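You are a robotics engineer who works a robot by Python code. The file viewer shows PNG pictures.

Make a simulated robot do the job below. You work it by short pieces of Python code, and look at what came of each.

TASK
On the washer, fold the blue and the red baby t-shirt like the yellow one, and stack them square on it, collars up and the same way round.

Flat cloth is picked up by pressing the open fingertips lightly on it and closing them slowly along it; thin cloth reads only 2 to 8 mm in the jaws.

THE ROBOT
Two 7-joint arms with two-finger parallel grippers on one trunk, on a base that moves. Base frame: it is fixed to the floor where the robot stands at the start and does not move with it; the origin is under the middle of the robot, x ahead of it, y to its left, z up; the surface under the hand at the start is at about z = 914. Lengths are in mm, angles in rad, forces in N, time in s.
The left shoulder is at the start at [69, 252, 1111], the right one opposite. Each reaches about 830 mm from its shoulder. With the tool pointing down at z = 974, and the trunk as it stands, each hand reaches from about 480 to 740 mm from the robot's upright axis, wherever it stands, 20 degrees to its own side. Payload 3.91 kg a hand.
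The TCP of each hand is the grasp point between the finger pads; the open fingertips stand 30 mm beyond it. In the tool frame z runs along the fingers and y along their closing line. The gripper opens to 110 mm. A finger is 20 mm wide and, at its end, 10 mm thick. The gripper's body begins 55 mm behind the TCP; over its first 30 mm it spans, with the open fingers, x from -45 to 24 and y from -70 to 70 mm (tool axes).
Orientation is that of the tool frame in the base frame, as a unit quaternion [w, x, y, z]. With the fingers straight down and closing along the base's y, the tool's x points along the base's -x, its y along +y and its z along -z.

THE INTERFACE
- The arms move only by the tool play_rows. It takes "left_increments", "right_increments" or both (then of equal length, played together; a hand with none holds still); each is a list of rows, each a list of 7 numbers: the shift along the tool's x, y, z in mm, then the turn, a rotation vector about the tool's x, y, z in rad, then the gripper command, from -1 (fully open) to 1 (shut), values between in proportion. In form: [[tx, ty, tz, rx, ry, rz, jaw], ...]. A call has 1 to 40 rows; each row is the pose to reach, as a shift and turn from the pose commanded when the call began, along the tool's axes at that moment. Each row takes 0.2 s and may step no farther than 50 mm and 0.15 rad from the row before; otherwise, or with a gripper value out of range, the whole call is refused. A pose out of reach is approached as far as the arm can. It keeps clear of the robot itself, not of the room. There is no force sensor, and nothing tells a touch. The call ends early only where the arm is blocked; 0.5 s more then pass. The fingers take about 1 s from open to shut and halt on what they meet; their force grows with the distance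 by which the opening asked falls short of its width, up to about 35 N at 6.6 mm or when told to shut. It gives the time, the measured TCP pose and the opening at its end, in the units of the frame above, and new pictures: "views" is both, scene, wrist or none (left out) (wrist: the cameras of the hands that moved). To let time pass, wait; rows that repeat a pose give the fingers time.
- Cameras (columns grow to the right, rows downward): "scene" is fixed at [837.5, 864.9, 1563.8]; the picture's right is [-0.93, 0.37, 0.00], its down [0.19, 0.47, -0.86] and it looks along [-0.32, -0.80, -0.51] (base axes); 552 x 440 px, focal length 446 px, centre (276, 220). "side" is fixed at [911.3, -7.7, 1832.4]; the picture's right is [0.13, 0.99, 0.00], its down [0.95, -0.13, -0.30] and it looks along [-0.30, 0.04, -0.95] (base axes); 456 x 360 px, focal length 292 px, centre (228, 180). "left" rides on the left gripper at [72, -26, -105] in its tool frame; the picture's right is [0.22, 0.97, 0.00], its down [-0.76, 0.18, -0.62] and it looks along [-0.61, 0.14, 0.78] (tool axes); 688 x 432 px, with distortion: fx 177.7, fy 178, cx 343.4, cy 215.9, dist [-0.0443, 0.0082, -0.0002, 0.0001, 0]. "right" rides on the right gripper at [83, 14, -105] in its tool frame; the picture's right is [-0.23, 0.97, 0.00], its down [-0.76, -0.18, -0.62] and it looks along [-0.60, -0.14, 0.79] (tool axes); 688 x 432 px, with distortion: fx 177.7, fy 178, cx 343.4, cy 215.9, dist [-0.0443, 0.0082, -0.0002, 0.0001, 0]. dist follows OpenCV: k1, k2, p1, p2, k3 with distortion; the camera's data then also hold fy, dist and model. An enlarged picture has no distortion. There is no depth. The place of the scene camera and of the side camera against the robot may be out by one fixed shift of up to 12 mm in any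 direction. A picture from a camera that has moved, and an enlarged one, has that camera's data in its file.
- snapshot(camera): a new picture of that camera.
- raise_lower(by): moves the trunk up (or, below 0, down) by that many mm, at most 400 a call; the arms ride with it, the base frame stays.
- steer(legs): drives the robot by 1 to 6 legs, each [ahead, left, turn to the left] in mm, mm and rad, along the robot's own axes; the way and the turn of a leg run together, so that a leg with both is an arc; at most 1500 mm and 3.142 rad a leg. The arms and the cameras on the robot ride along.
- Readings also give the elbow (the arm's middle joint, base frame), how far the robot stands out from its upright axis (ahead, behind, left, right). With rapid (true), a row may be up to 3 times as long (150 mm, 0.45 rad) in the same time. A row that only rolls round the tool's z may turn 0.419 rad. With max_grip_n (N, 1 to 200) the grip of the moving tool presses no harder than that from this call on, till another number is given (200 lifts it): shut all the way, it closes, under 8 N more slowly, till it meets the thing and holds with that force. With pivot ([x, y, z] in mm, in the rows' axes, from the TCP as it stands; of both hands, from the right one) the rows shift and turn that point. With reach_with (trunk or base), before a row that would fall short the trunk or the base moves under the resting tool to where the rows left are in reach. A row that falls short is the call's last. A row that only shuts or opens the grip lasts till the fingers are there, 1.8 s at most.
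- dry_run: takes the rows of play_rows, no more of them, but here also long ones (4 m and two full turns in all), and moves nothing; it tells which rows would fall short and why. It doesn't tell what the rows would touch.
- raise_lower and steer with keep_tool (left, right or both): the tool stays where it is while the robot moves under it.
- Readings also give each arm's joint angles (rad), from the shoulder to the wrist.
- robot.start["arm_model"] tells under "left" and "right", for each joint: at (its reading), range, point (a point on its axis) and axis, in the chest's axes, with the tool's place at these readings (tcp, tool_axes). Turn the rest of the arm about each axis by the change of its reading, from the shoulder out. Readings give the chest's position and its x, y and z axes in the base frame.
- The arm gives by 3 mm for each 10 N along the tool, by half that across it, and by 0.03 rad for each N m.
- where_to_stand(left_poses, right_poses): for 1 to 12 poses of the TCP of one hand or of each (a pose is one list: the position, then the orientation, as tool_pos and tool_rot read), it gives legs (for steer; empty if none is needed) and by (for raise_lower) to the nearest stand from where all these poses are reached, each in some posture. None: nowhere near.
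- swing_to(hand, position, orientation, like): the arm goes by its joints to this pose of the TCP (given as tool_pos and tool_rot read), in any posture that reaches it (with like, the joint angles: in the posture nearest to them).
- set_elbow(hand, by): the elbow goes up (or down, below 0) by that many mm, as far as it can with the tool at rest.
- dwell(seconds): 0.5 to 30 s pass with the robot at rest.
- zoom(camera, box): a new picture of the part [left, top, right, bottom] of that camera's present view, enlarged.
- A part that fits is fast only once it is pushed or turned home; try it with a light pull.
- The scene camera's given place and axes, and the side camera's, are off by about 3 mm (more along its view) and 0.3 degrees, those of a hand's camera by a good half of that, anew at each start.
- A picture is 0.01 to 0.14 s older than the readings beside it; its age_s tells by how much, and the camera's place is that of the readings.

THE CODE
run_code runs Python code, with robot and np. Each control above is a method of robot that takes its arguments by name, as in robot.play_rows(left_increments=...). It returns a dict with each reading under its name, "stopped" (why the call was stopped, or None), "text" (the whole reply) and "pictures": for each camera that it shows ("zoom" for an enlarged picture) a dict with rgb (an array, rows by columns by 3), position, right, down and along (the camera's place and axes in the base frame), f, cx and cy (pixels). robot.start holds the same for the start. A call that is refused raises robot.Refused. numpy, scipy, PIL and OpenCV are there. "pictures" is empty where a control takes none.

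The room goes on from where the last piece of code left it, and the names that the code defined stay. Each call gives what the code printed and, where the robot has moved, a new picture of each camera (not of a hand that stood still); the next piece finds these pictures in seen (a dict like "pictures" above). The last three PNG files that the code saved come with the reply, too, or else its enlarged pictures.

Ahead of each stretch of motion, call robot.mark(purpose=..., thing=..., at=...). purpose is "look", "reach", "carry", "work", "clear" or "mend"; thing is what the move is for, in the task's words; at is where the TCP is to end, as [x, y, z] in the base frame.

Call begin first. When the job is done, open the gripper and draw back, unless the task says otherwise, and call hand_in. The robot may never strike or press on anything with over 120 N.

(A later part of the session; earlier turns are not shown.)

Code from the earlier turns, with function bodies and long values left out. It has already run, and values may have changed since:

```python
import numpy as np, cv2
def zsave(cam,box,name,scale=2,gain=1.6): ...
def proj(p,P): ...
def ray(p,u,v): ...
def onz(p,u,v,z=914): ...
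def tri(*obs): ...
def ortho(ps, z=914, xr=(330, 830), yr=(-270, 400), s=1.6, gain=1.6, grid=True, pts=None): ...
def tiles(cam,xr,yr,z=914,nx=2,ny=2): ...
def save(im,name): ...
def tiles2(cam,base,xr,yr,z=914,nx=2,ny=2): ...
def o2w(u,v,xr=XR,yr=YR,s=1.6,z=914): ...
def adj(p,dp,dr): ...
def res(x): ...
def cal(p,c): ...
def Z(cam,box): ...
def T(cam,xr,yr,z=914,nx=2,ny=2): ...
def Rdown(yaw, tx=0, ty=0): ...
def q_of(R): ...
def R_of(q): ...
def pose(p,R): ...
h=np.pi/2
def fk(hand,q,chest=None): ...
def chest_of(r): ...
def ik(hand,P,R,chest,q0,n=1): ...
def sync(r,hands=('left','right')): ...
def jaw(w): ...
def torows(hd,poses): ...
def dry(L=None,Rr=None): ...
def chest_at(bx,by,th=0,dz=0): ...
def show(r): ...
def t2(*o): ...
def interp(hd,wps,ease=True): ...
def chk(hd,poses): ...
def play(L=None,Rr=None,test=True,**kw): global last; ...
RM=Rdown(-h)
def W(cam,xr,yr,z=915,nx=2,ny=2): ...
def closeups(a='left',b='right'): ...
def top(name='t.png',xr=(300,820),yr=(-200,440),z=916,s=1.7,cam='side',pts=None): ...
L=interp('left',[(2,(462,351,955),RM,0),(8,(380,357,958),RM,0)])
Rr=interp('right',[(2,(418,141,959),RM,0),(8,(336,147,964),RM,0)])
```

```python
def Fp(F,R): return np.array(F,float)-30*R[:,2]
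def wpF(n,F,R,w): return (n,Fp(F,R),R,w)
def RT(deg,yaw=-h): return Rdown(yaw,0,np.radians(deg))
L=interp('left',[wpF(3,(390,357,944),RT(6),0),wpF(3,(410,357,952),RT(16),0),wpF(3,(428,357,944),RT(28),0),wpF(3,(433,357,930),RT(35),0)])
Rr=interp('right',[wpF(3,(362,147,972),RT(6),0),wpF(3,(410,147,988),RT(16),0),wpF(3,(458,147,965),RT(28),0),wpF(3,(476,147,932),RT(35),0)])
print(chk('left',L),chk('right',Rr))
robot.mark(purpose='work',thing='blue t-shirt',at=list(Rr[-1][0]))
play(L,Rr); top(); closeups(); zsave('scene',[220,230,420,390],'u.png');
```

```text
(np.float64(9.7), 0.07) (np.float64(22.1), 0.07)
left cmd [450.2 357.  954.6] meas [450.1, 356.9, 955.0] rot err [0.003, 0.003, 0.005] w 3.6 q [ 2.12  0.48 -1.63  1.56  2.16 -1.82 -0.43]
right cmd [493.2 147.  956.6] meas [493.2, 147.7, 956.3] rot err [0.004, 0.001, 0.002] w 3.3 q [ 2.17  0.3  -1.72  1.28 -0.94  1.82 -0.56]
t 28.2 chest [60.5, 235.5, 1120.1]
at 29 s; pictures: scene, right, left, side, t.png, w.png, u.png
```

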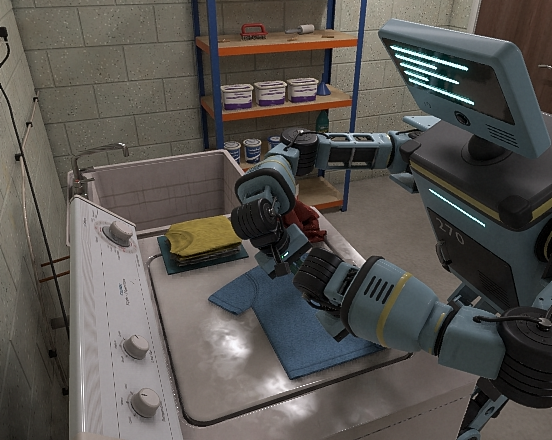

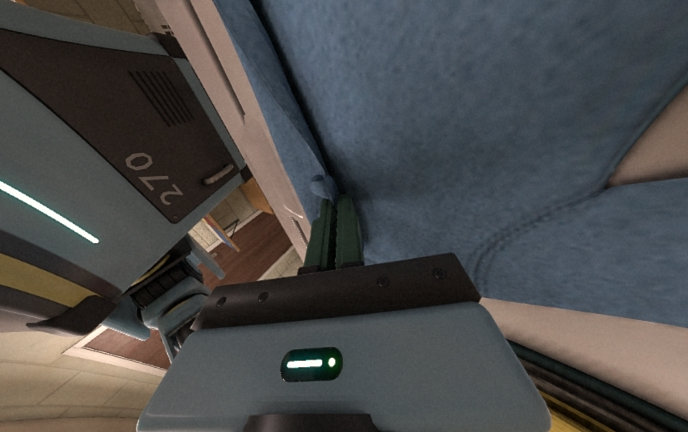

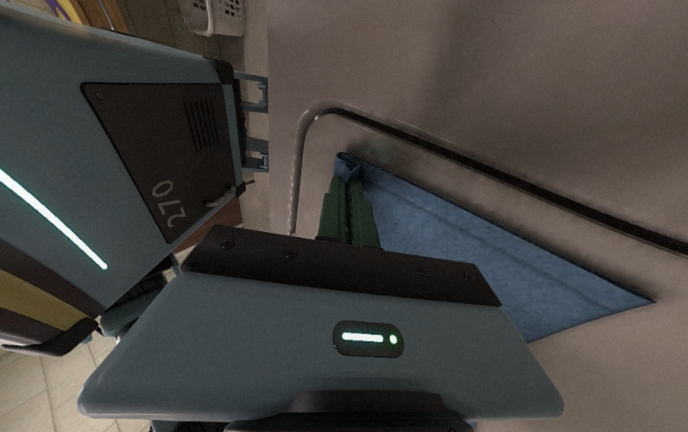

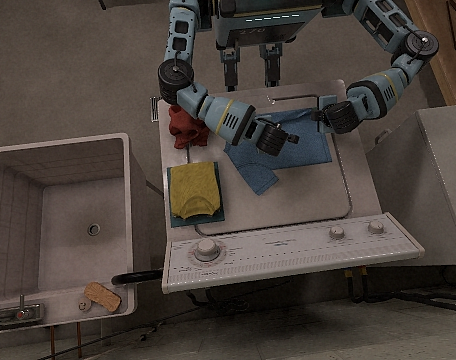

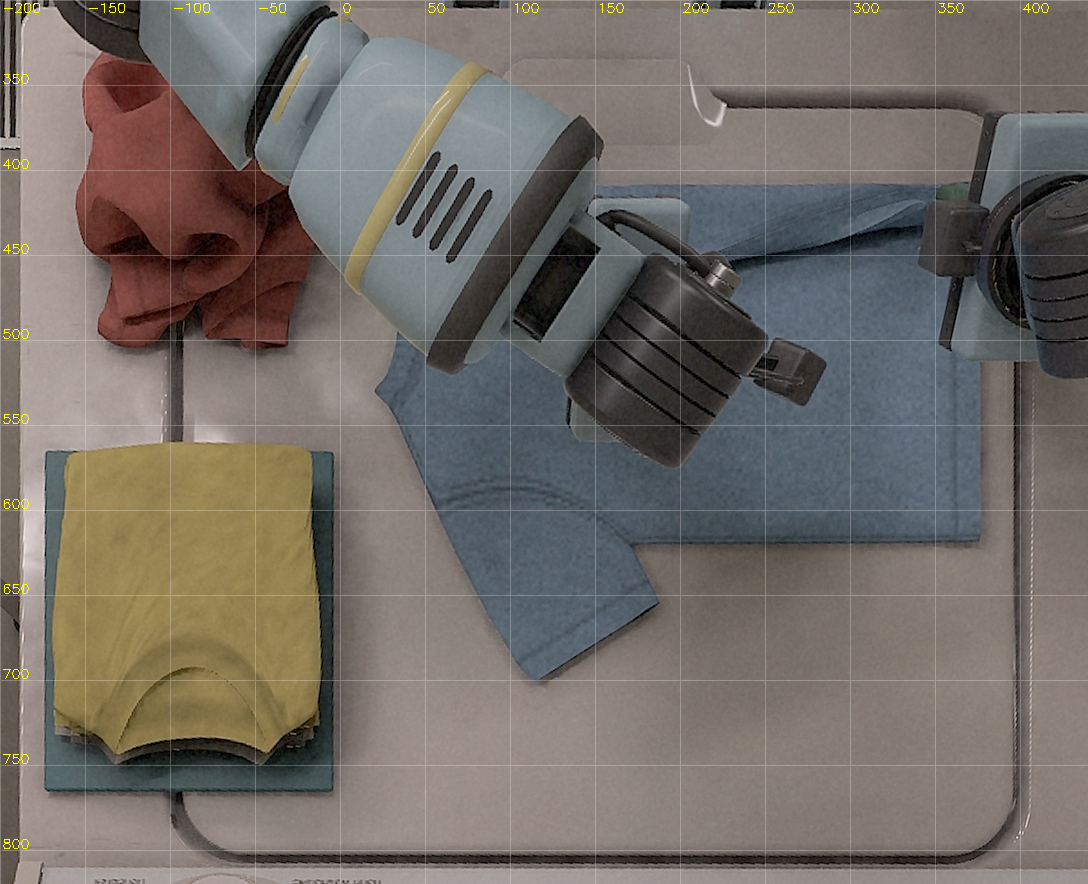

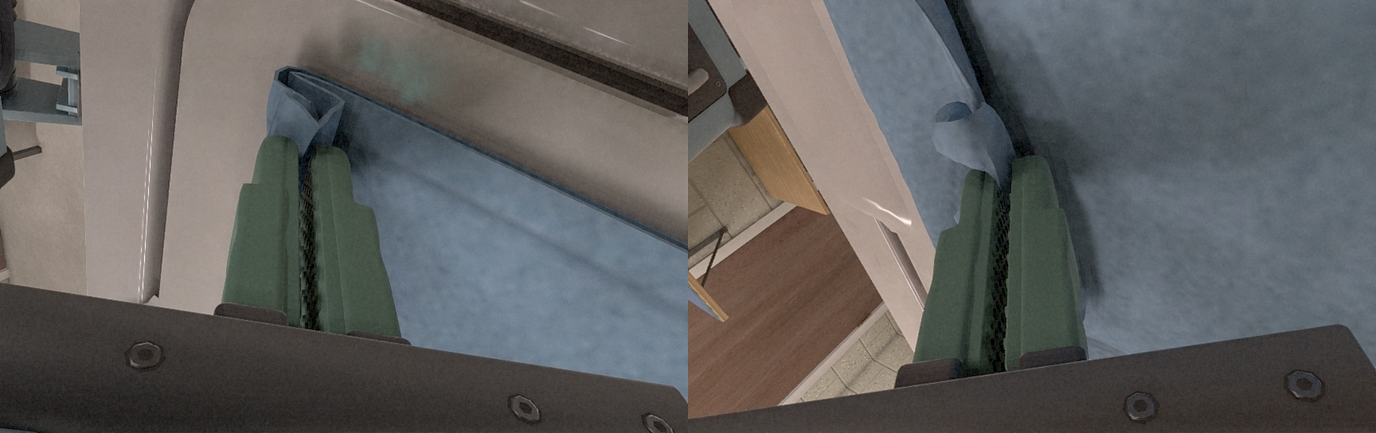

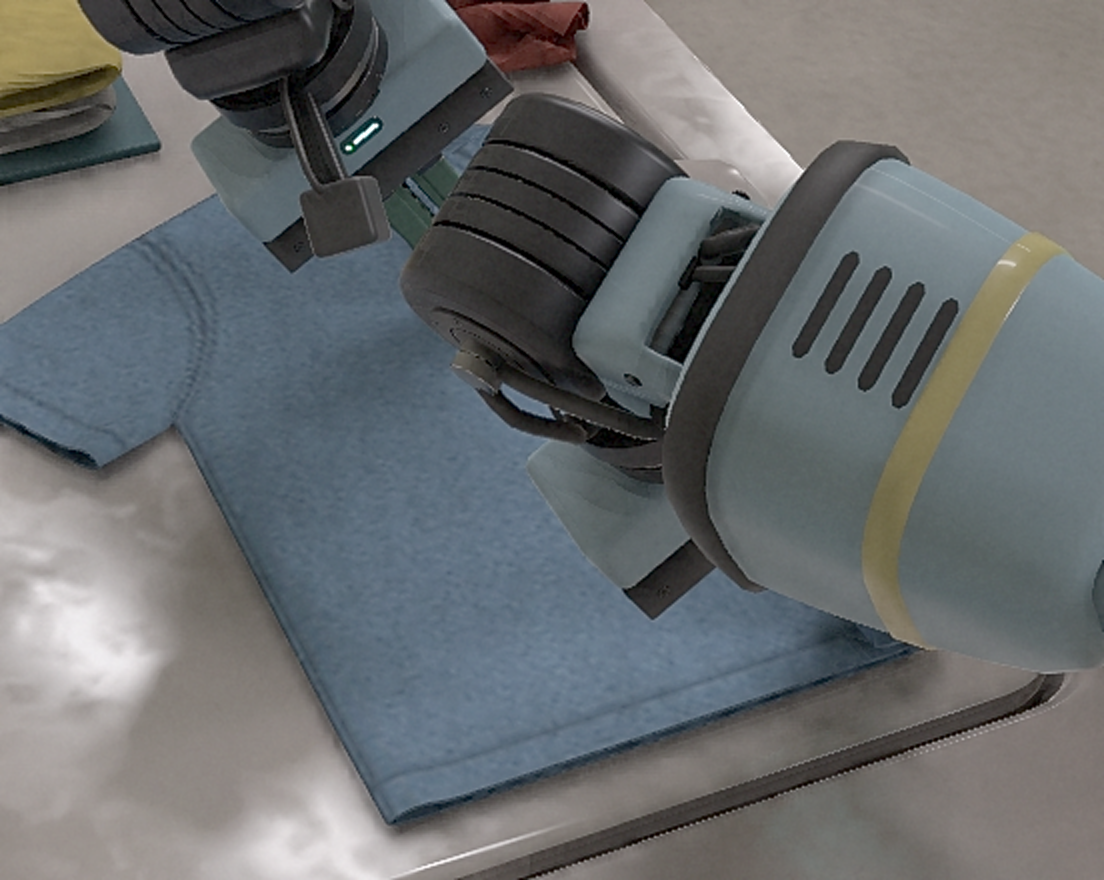

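```python
R35=RT(35); print(R35[:,1])
up=R35[:,1]*np.sign(R35[2,1])  # closing line, pointing to the upper finger
def relw(F,R,w,n):
    u=R[:,1]*np.sign(R[2,1]); return (n,Fp(F,R)+u*(w-3)/2,R,w)
L=interp('left',[wpF(2,(434,357,926),R35,0),relw((435,357,926),R35,30,4),(1,None,None,30)],ease=False)
Rr=interp('right',[wpF(2,(477,147,926),R35,0),relw((478,147,926),R35,36,4),(1,None,None,36)],ease=False)
robot.mark(purpose='clear',thing='blue t-shirt',at=list(Rr[-1][0]))
play(L,Rr); closeups()
```

```text
[ 0.82  0.   -0.57]
left cmd [441.1 357.  958.3] meas [440.6, 357.2, 959.1] rot err [0.004, 0.001, 0.003] w 29.7 q [ 2.12  0.49 -1.62  1.6   2.16 -1.81 -0.4 ]
right cmd [481.7 147.  960. ] meas [481.3, 147.4, 959.4] rot err [0.003, -0.003, 0.004] w 36.3 q [ 2.17  0.33 -1.71  1.35 -0.94  1.81 -0.53]
t 30.1 chest [60.3, 235.5, 1120.2]
at 30 s; pictures: scene, right, left, side, w.png
```

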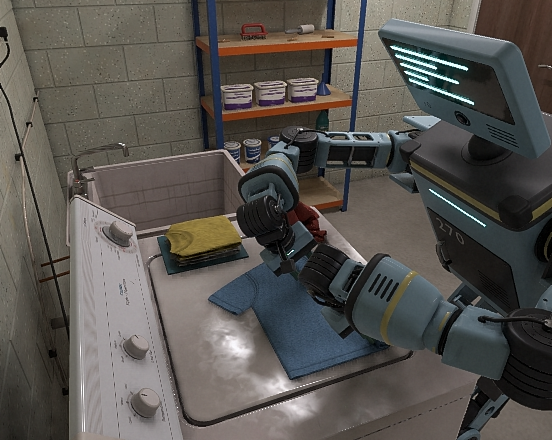

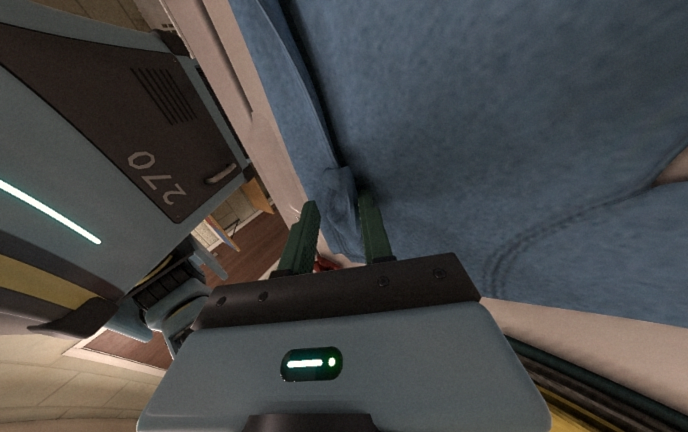

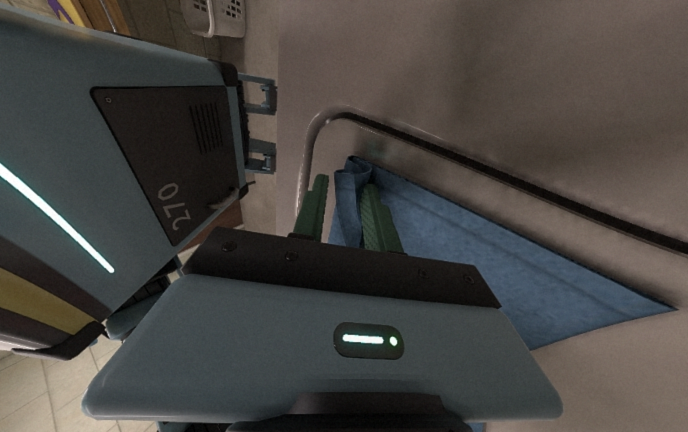

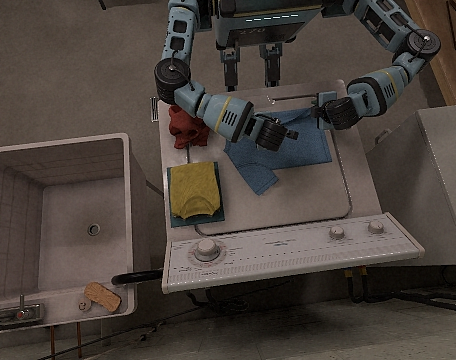

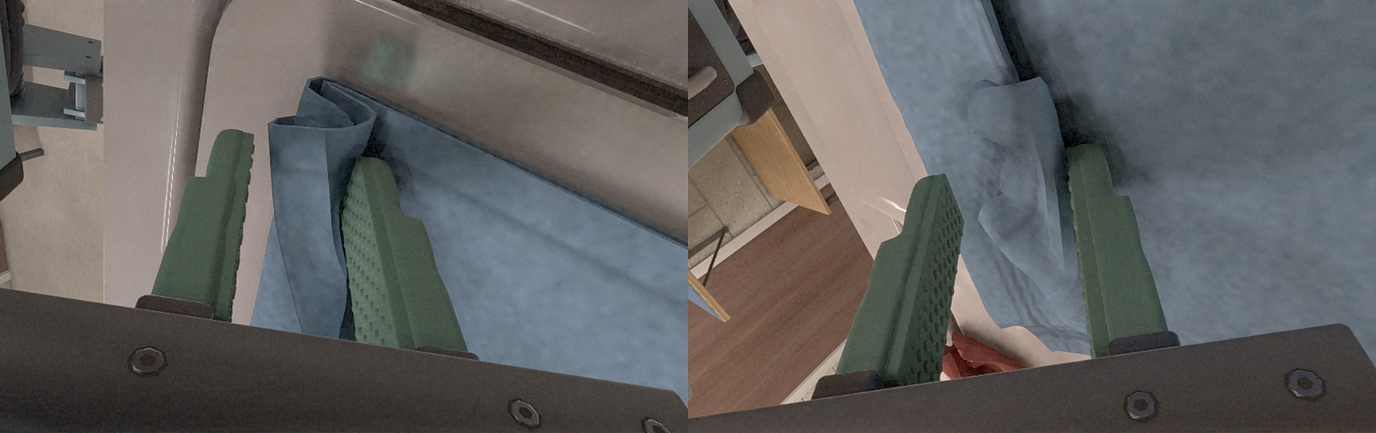

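```python
def wpU(n,U,R,w,side=-1):
    # U: pad-side tip of the finger on the given side (side=-1: toward -x)
    u=R[:,1]*np.sign(R[0,1])*side
    return (n,np.array(U,float)-u*w/2-30*R[:,2],R,w)
L=interp('left',[wpU(3,(408,357,932),RT(12),30),wpU(3,(432,357,928),RT(0),30),wpU(4,(470,357,926),RT(0),30),wpU(4,(530,357,975),RT(0),30)])
Rr=interp('right',[wpU(3,(446,145,933),RT(12),36),wpU(3,(480,142,928),RT(0),36),wpU(4,(535,138,926),RT(0),36),wpU(4,(600,145,975),RT(0),36)])
print(chk('left',L),chk('right',Rr))
robot.mark(purpose='work',thing='blue t-shirt',at=list(Rr[-1][0]))
play(L,Rr); 
xr=(360,720); yr=(-20,420)
save(ortho(W('left',xr,yr),z=918,xr=xr,yr=yr,s=2.4),'a.png'); save(ortho(W('right',xr,yr),z=918,xr=xr,yr=yr,s=2.4),'b.png'); zsave('scene',[220,230,420,390],'u.png');
```

```text
(np.float64(26.1), 0.134) (np.float64(27.3), 0.134)
left cmd [ 545.  357. 1005.] meas [545.6, 357.7, 1005.5] rot err [-0.001, 0.007, -0.0] w 29.7 q [ 2.29  0.49 -1.62  1.58  1.76 -1.63 -0.48]
right cmd [ 618.  145. 1005.] meas [617.7, 144.9, 1004.9] rot err [0.001, 0.004, -0.003] w 36.3 q [ 2.31  0.26 -1.71  1.14 -1.33  1.59 -0.69]
t 33.6 chest [60.5, 235.5, 1119.9]
at 34 s; pictures: scene, right, left, side, a.png, b.png, u.png
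```

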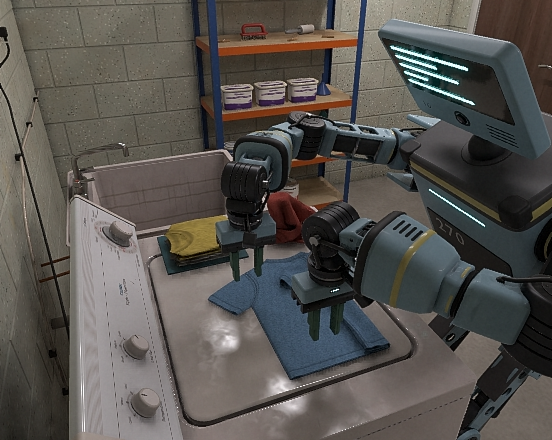

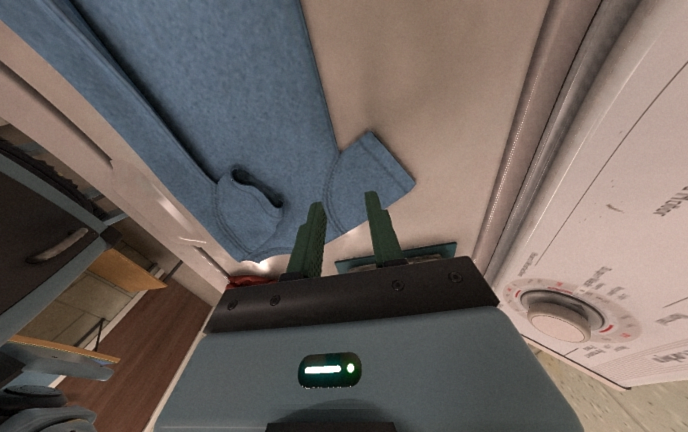

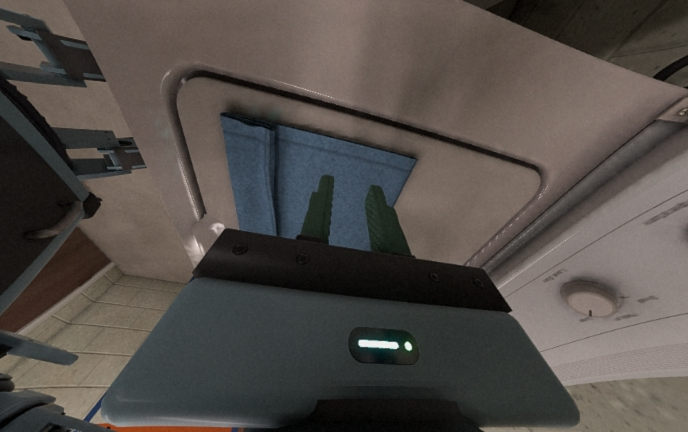

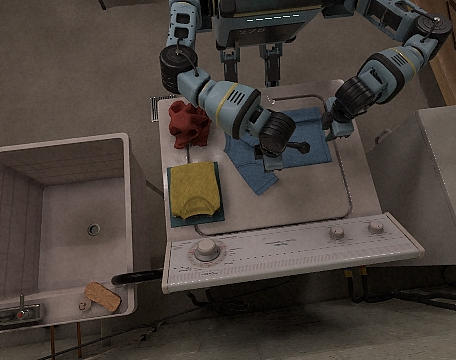

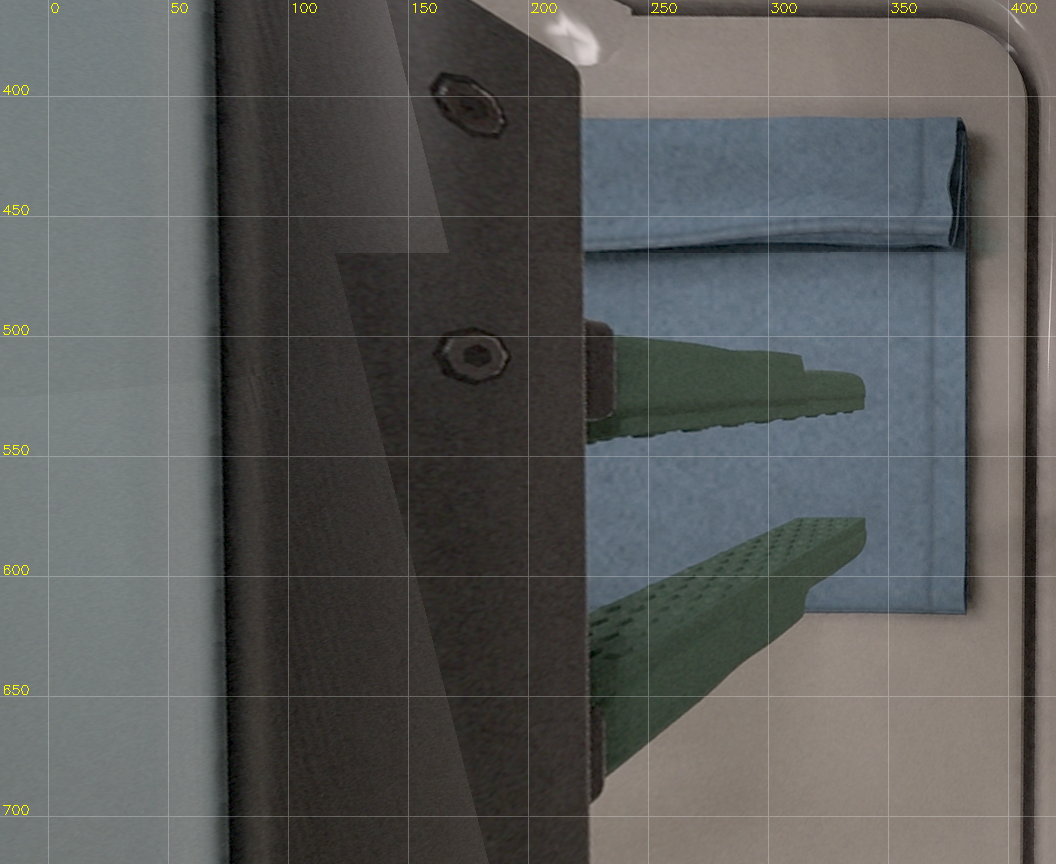

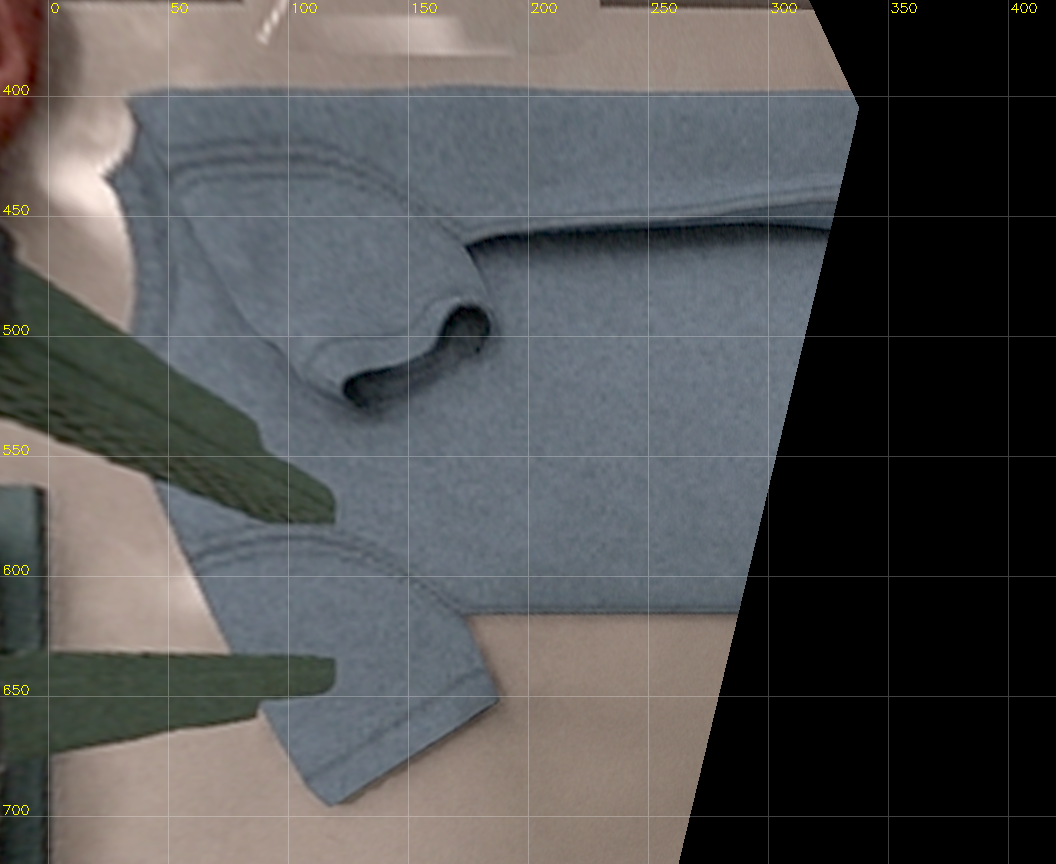

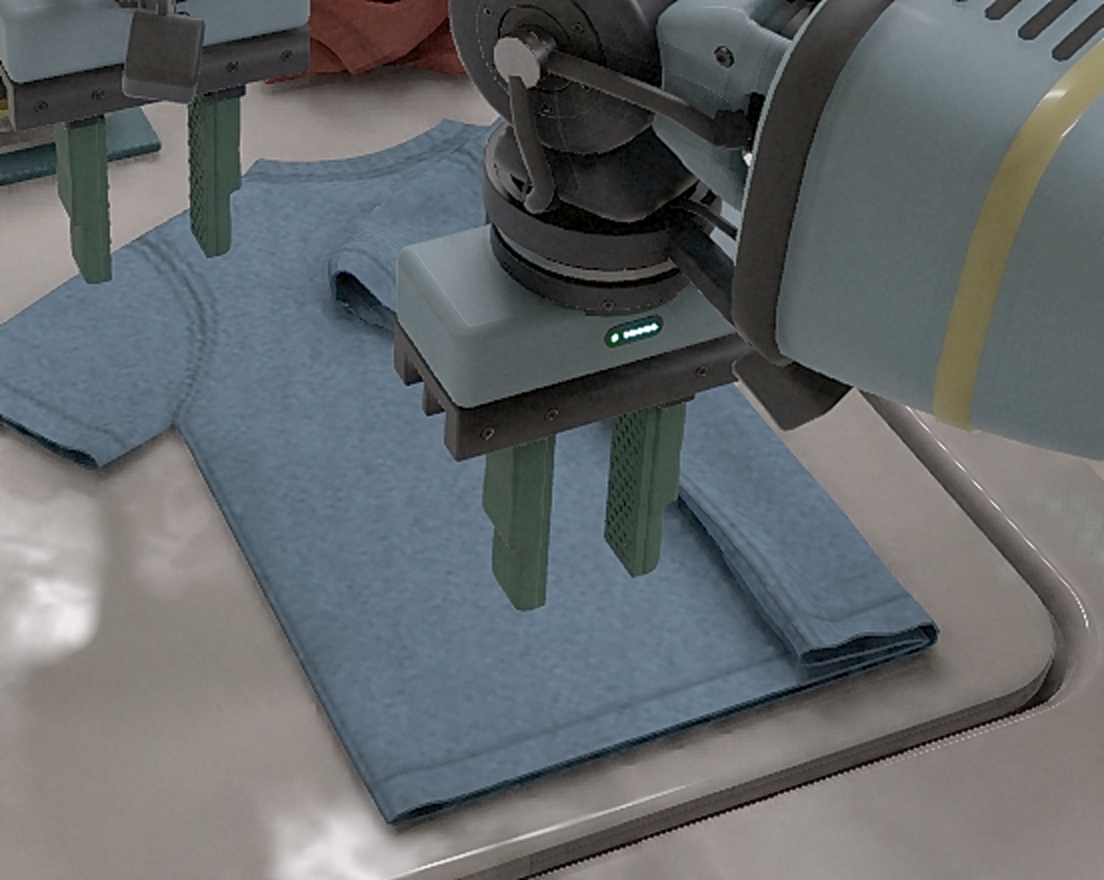

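```python
L=interp('left',[(5,(599,360,956),RM,26),(3,(599,360,942),RM,26)])
Rr=interp('right',[(5,(654,150,957),RM,32),(3,(654,150,942.6),RM,32)])
robot.mark(purpose='reach',thing='blue t-shirt',at=[654,150,943])
play(L,Rr); closeups()
```

```text
left cmd [599. 360. 942.] meas [599.2, 360.6, 942.9] rot err [0.001, 0.007, 0.003] w 25.4 q [ 2.17  0.4  -1.65  1.35  1.67 -1.56 -0.63]
right cmd [654.  150.  942.6] meas [654.1, 150.1, 943.2] rot err [0.0, 0.0, -0.001] w 31.4 q [ 2.19  0.15 -1.74  0.92 -1.38  1.52 -0.82]
t 35.6 chest [60.3, 235.6, 1119.9]
at 36 s; pictures: scene, right, left, side, w.png
```

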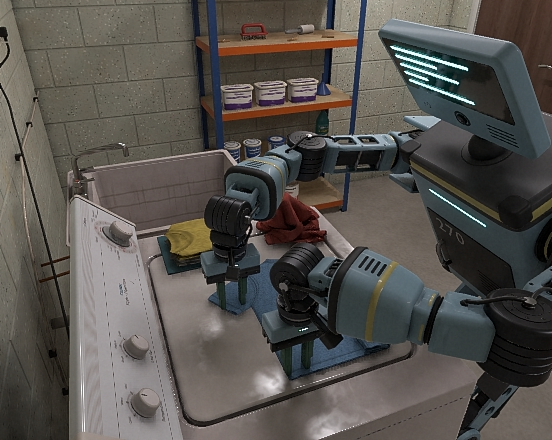

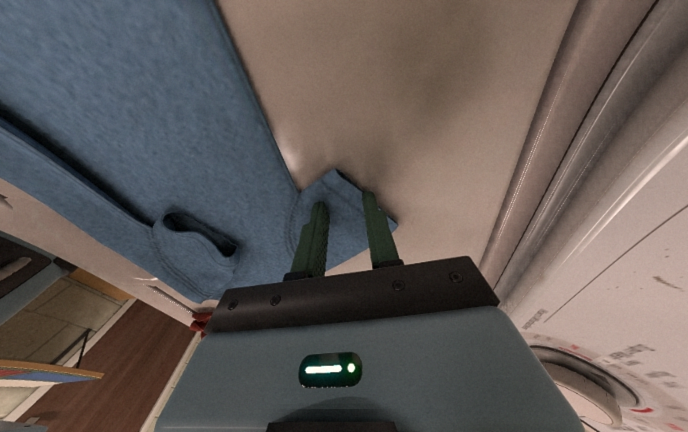

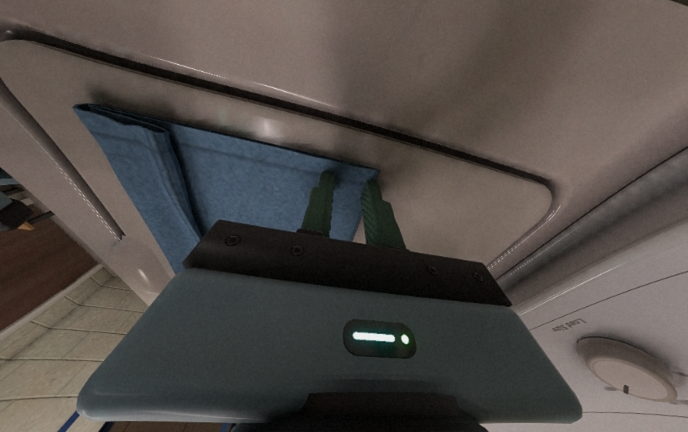

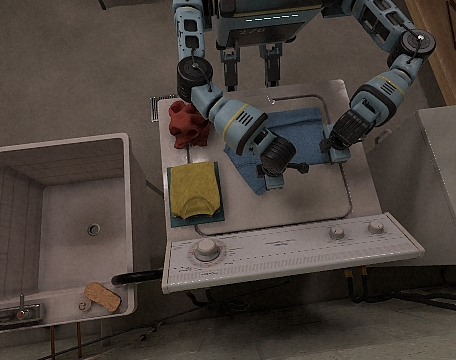

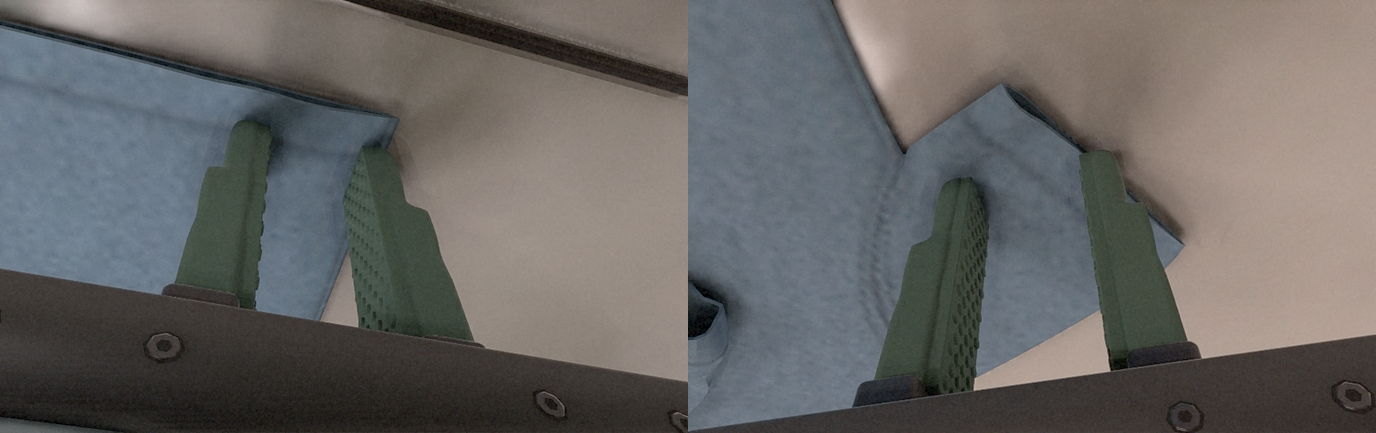

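```python
L=interp('left',[(1,(599,360,941.2),RM,26),(6,(588,360,941.2),RM,3),(2,None,None,0)],ease=False)
Rr=interp('right',[(1,(654,150,941.4),RM,32),(6,(640,150,941.4),RM,3),(2,None,None,0)],ease=False)
robot.mark(purpose='work',thing='blue t-shirt',at=[640,150,941])
play(L,Rr); closeups(); top()
```

```text
left cmd [588.  360.  941.2] meas [587.6, 360.5, 942.4] rot err [-0.0, 0.006, 0.006] w 4.6 q [ 2.18  0.43 -1.67  1.41  1.68 -1.54 -0.59]
right cmd [640.  150.  941.4] meas [640.3, 150.0, 943.0] rot err [0.007, -0.001, -0.0] w 3.3 q [ 2.2   0.2  -1.74  1.03 -1.39  1.5  -0.76]
t 47.4 chest [60.1, 235.7, 1120.9]
at 47 s; pictures: scene, right, left, side, w.png, t.png
```

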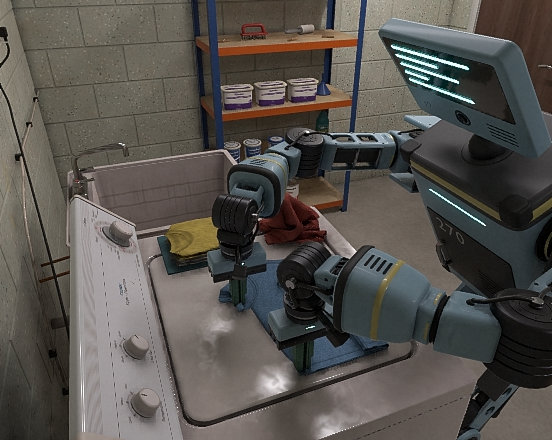

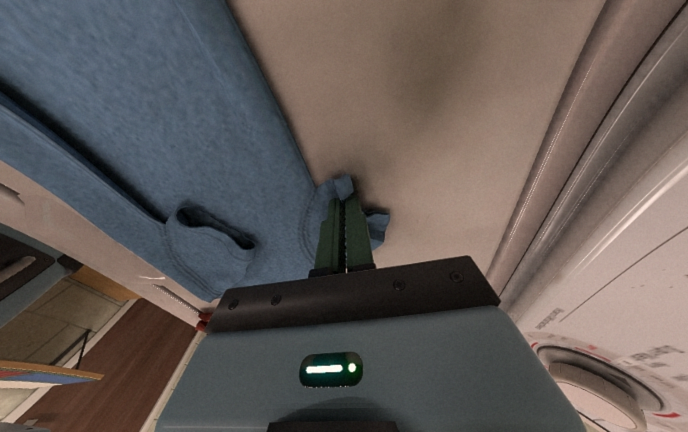

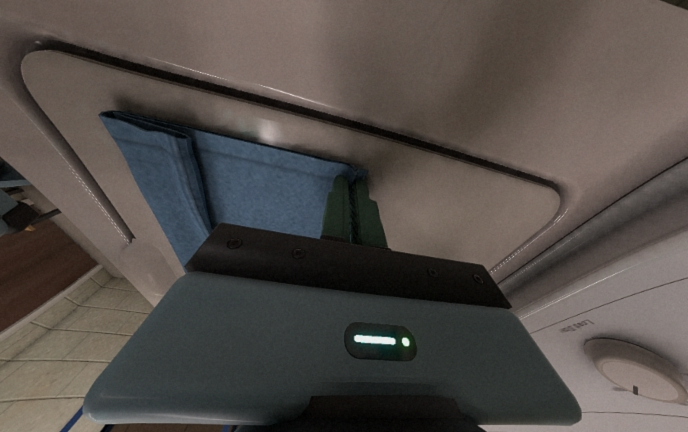

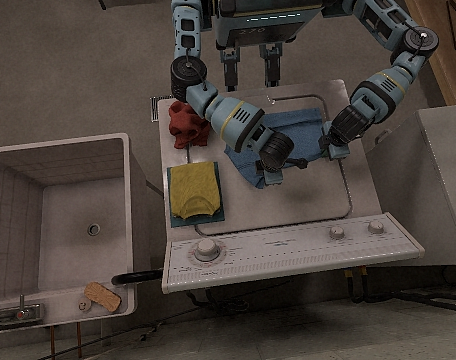

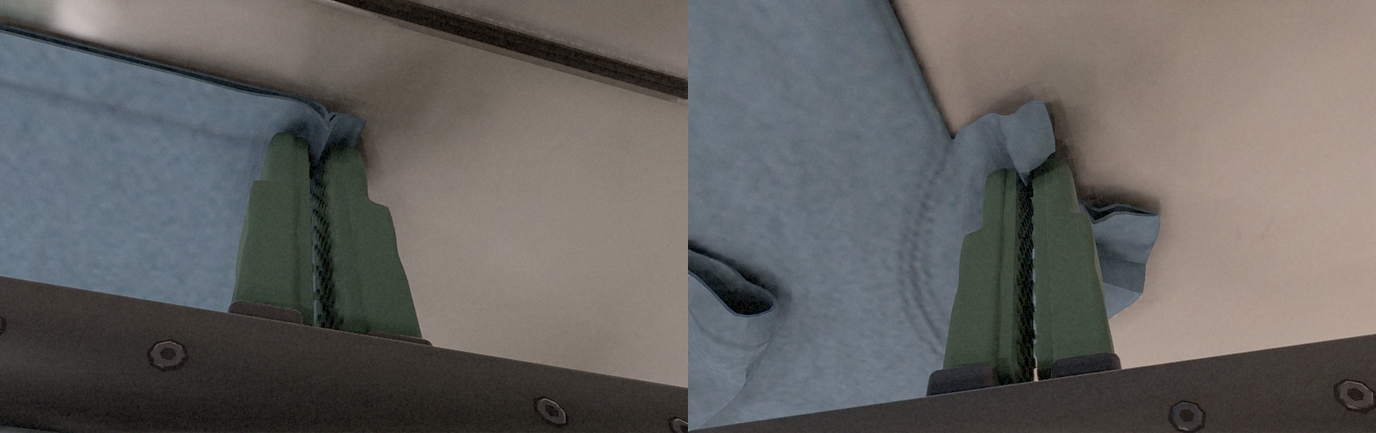

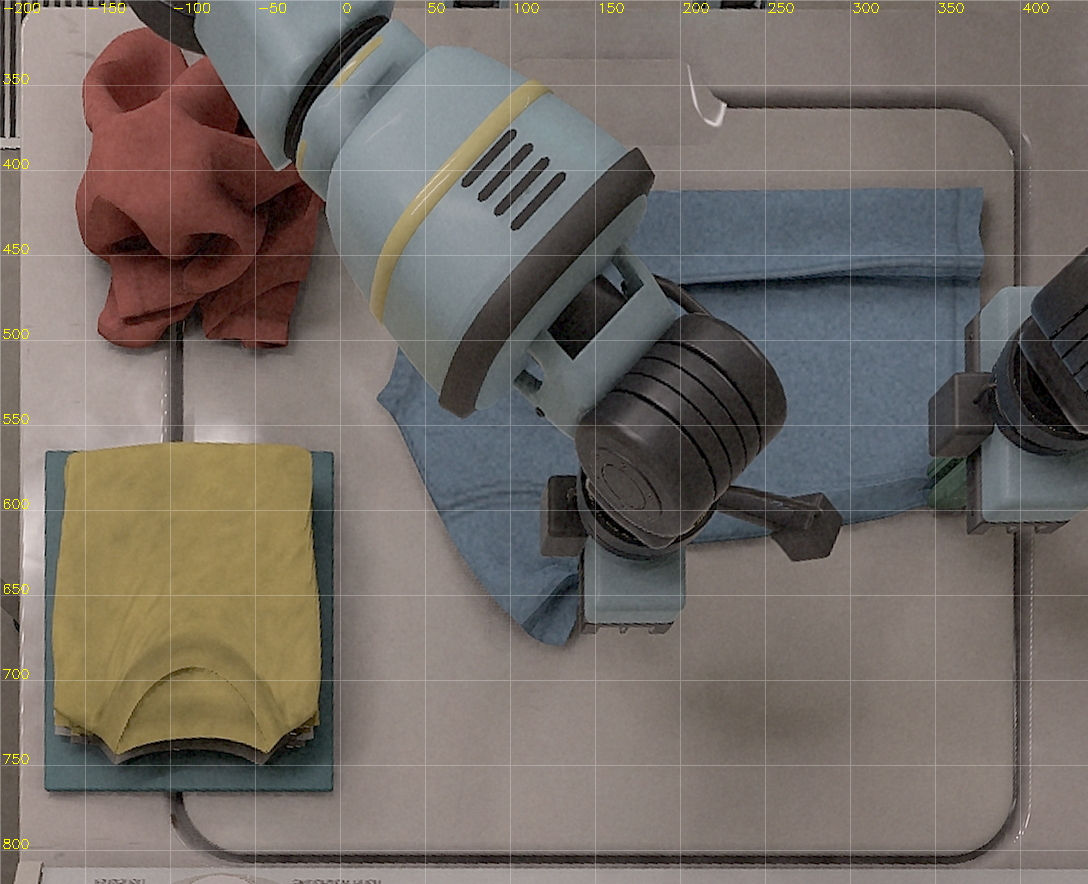

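```python
L=interp('left',[wpF(3,(577,360,938),RT(-6),0),wpF(3,(556,360,952),RT(-16),0),wpF(3,(537,360,944),RT(-28),0),wpF(3,(531,360,928),RT(-35),0)])
Rr=interp('right',[wpF(3,(618,150,962),RT(-6),0),wpF(3,(558,150,994),RT(-16),0),wpF(3,(500,150,975),RT(-28),0),wpF(3,(480,150,940),RT(-35),0)])
print(chk('left',L),chk('right',Rr))
robot.mark(purpose='work',thing='blue t-shirt',at=list(Rr[-1][0]))
play(L,Rr); top(z=920); closeups()
```

```text
(np.float64(12.8), 0.07) (np.float64(26.8), 0.07)
left cmd [513.8 360.  952.6] meas [513.4, 359.9, 952.9] rot err [0.002, 0.006, -0.002] w 4.3 q [ 2.26  0.64 -1.77  2.18  1.02 -1.41  0.05]
right cmd [462.8 150.  964.6] meas [462.6, 150.0, 964.3] rot err [0.0, 0.002, -0.0] w 3.3 q [ 2.43  0.48 -1.88  2.28 -2.03  1.4   0.3 ]
t 50.2 chest [60.4, 235.6, 1120.3]
at 50 s; pictures: scene, right, left, side, t.png, w.png
```

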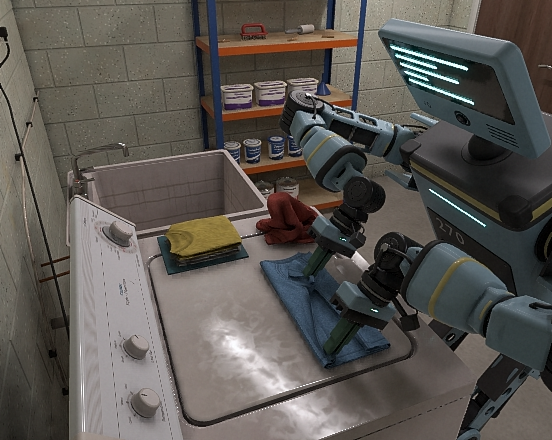

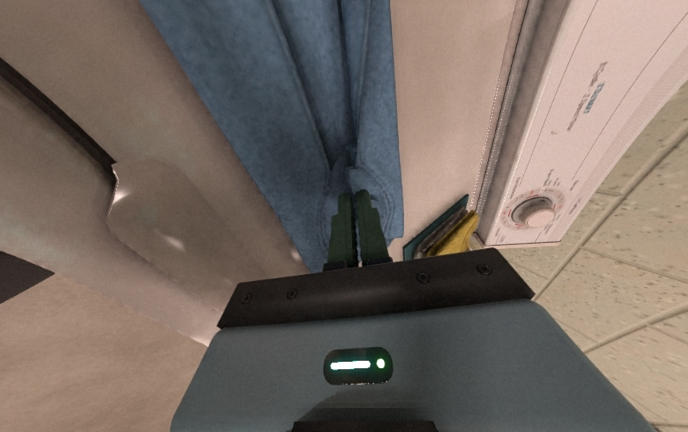

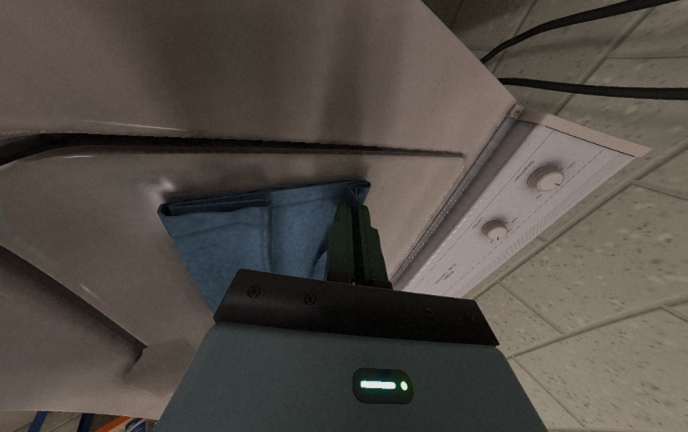

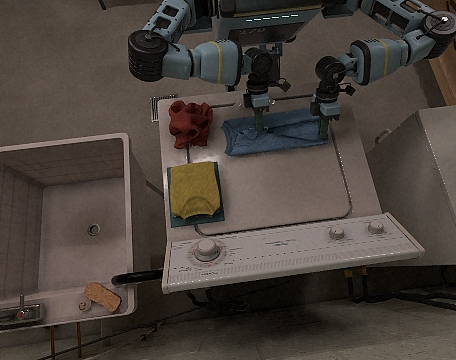

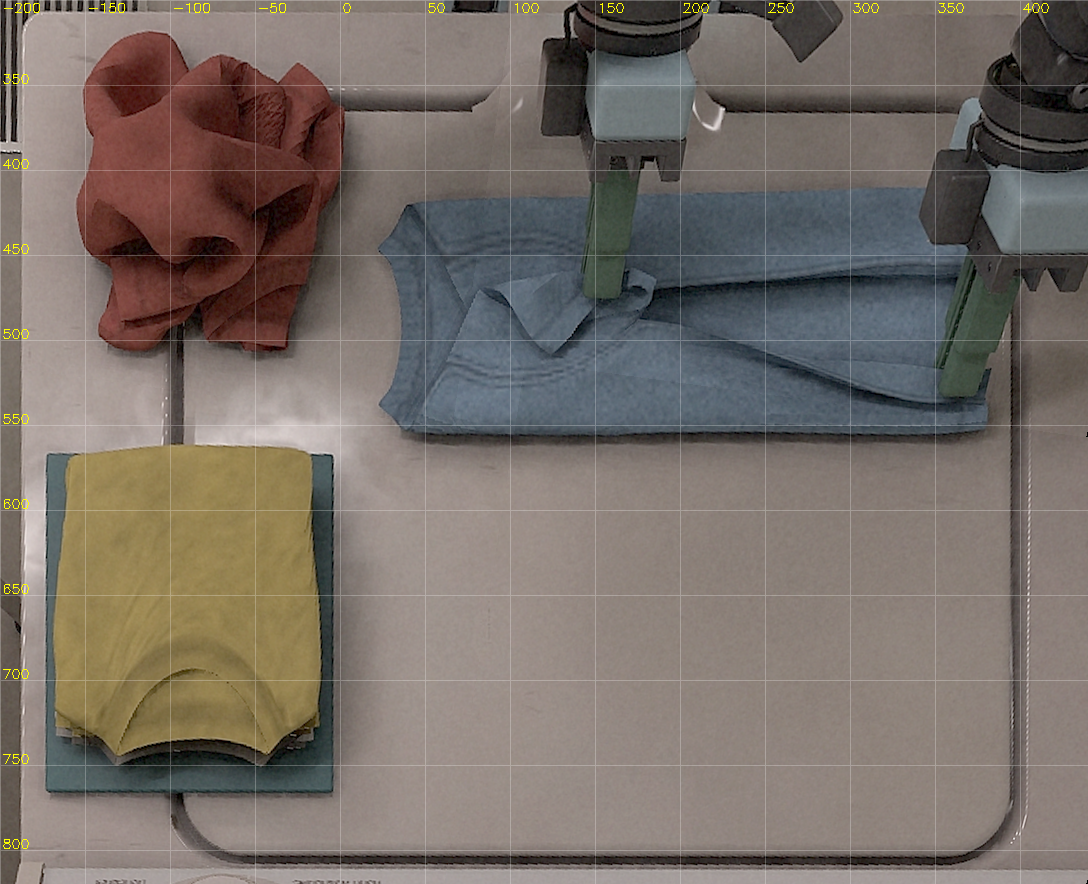

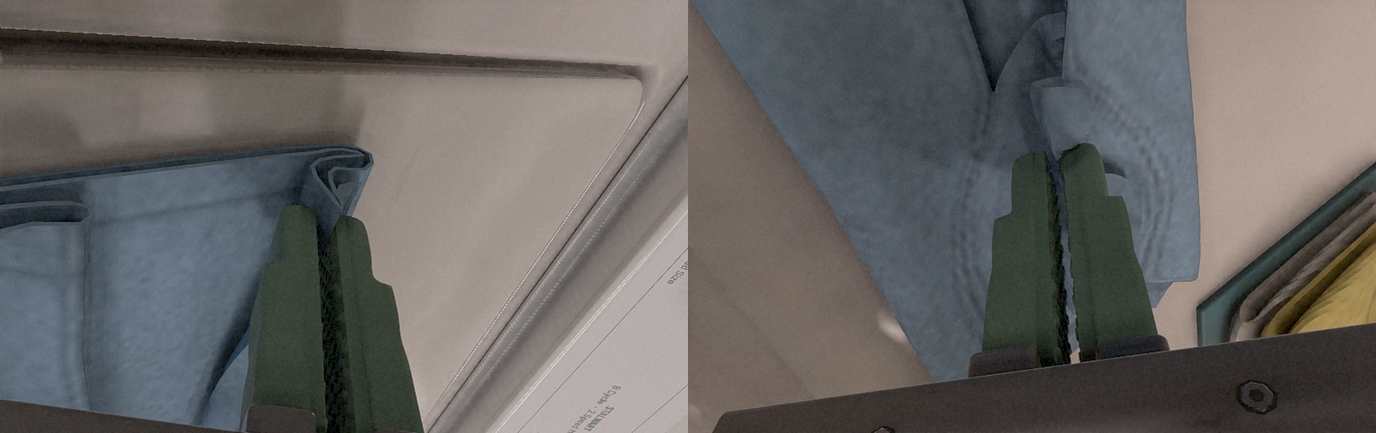

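```python
Rm=RT(-35)
L=interp('left',[wpF(3,(534,360,926),Rm,0),relw((533,360,926),Rm,28,4),(1,None,None,28)],ease=False)
Rr=interp('right',[wpF(3,(493,150,935),Rm,0),relw((493,150,935),Rm,38,4),(1,None,None,38)],ease=False)
robot.mark(purpose='clear',thing='blue t-shirt',at=list(Rr[-1][0]))
play(L,Rr); closeups(); top(z=922,xr=(370,620),yr=(-10,420),s=2.6)
```

```text
left cmd [526.  360.  957.7] meas [526.1, 359.9, 957.9] rot err [0.003, 0.008, 0.001] w 27.7 q [ 2.26  0.63 -1.76  2.13  1.04 -1.4   0.01]
right cmd [490.1 150.  969.6] meas [490.1, 150.2, 969.1] rot err [0.001, 0.004, 0.0] w 38.3 q [ 2.44  0.48 -1.89  2.19 -2.01  1.35  0.22]
t 52.1 chest [60.3, 235.7, 1120.6]
at 52 s; pictures: scene, right, left, side, w.png, t.png
```

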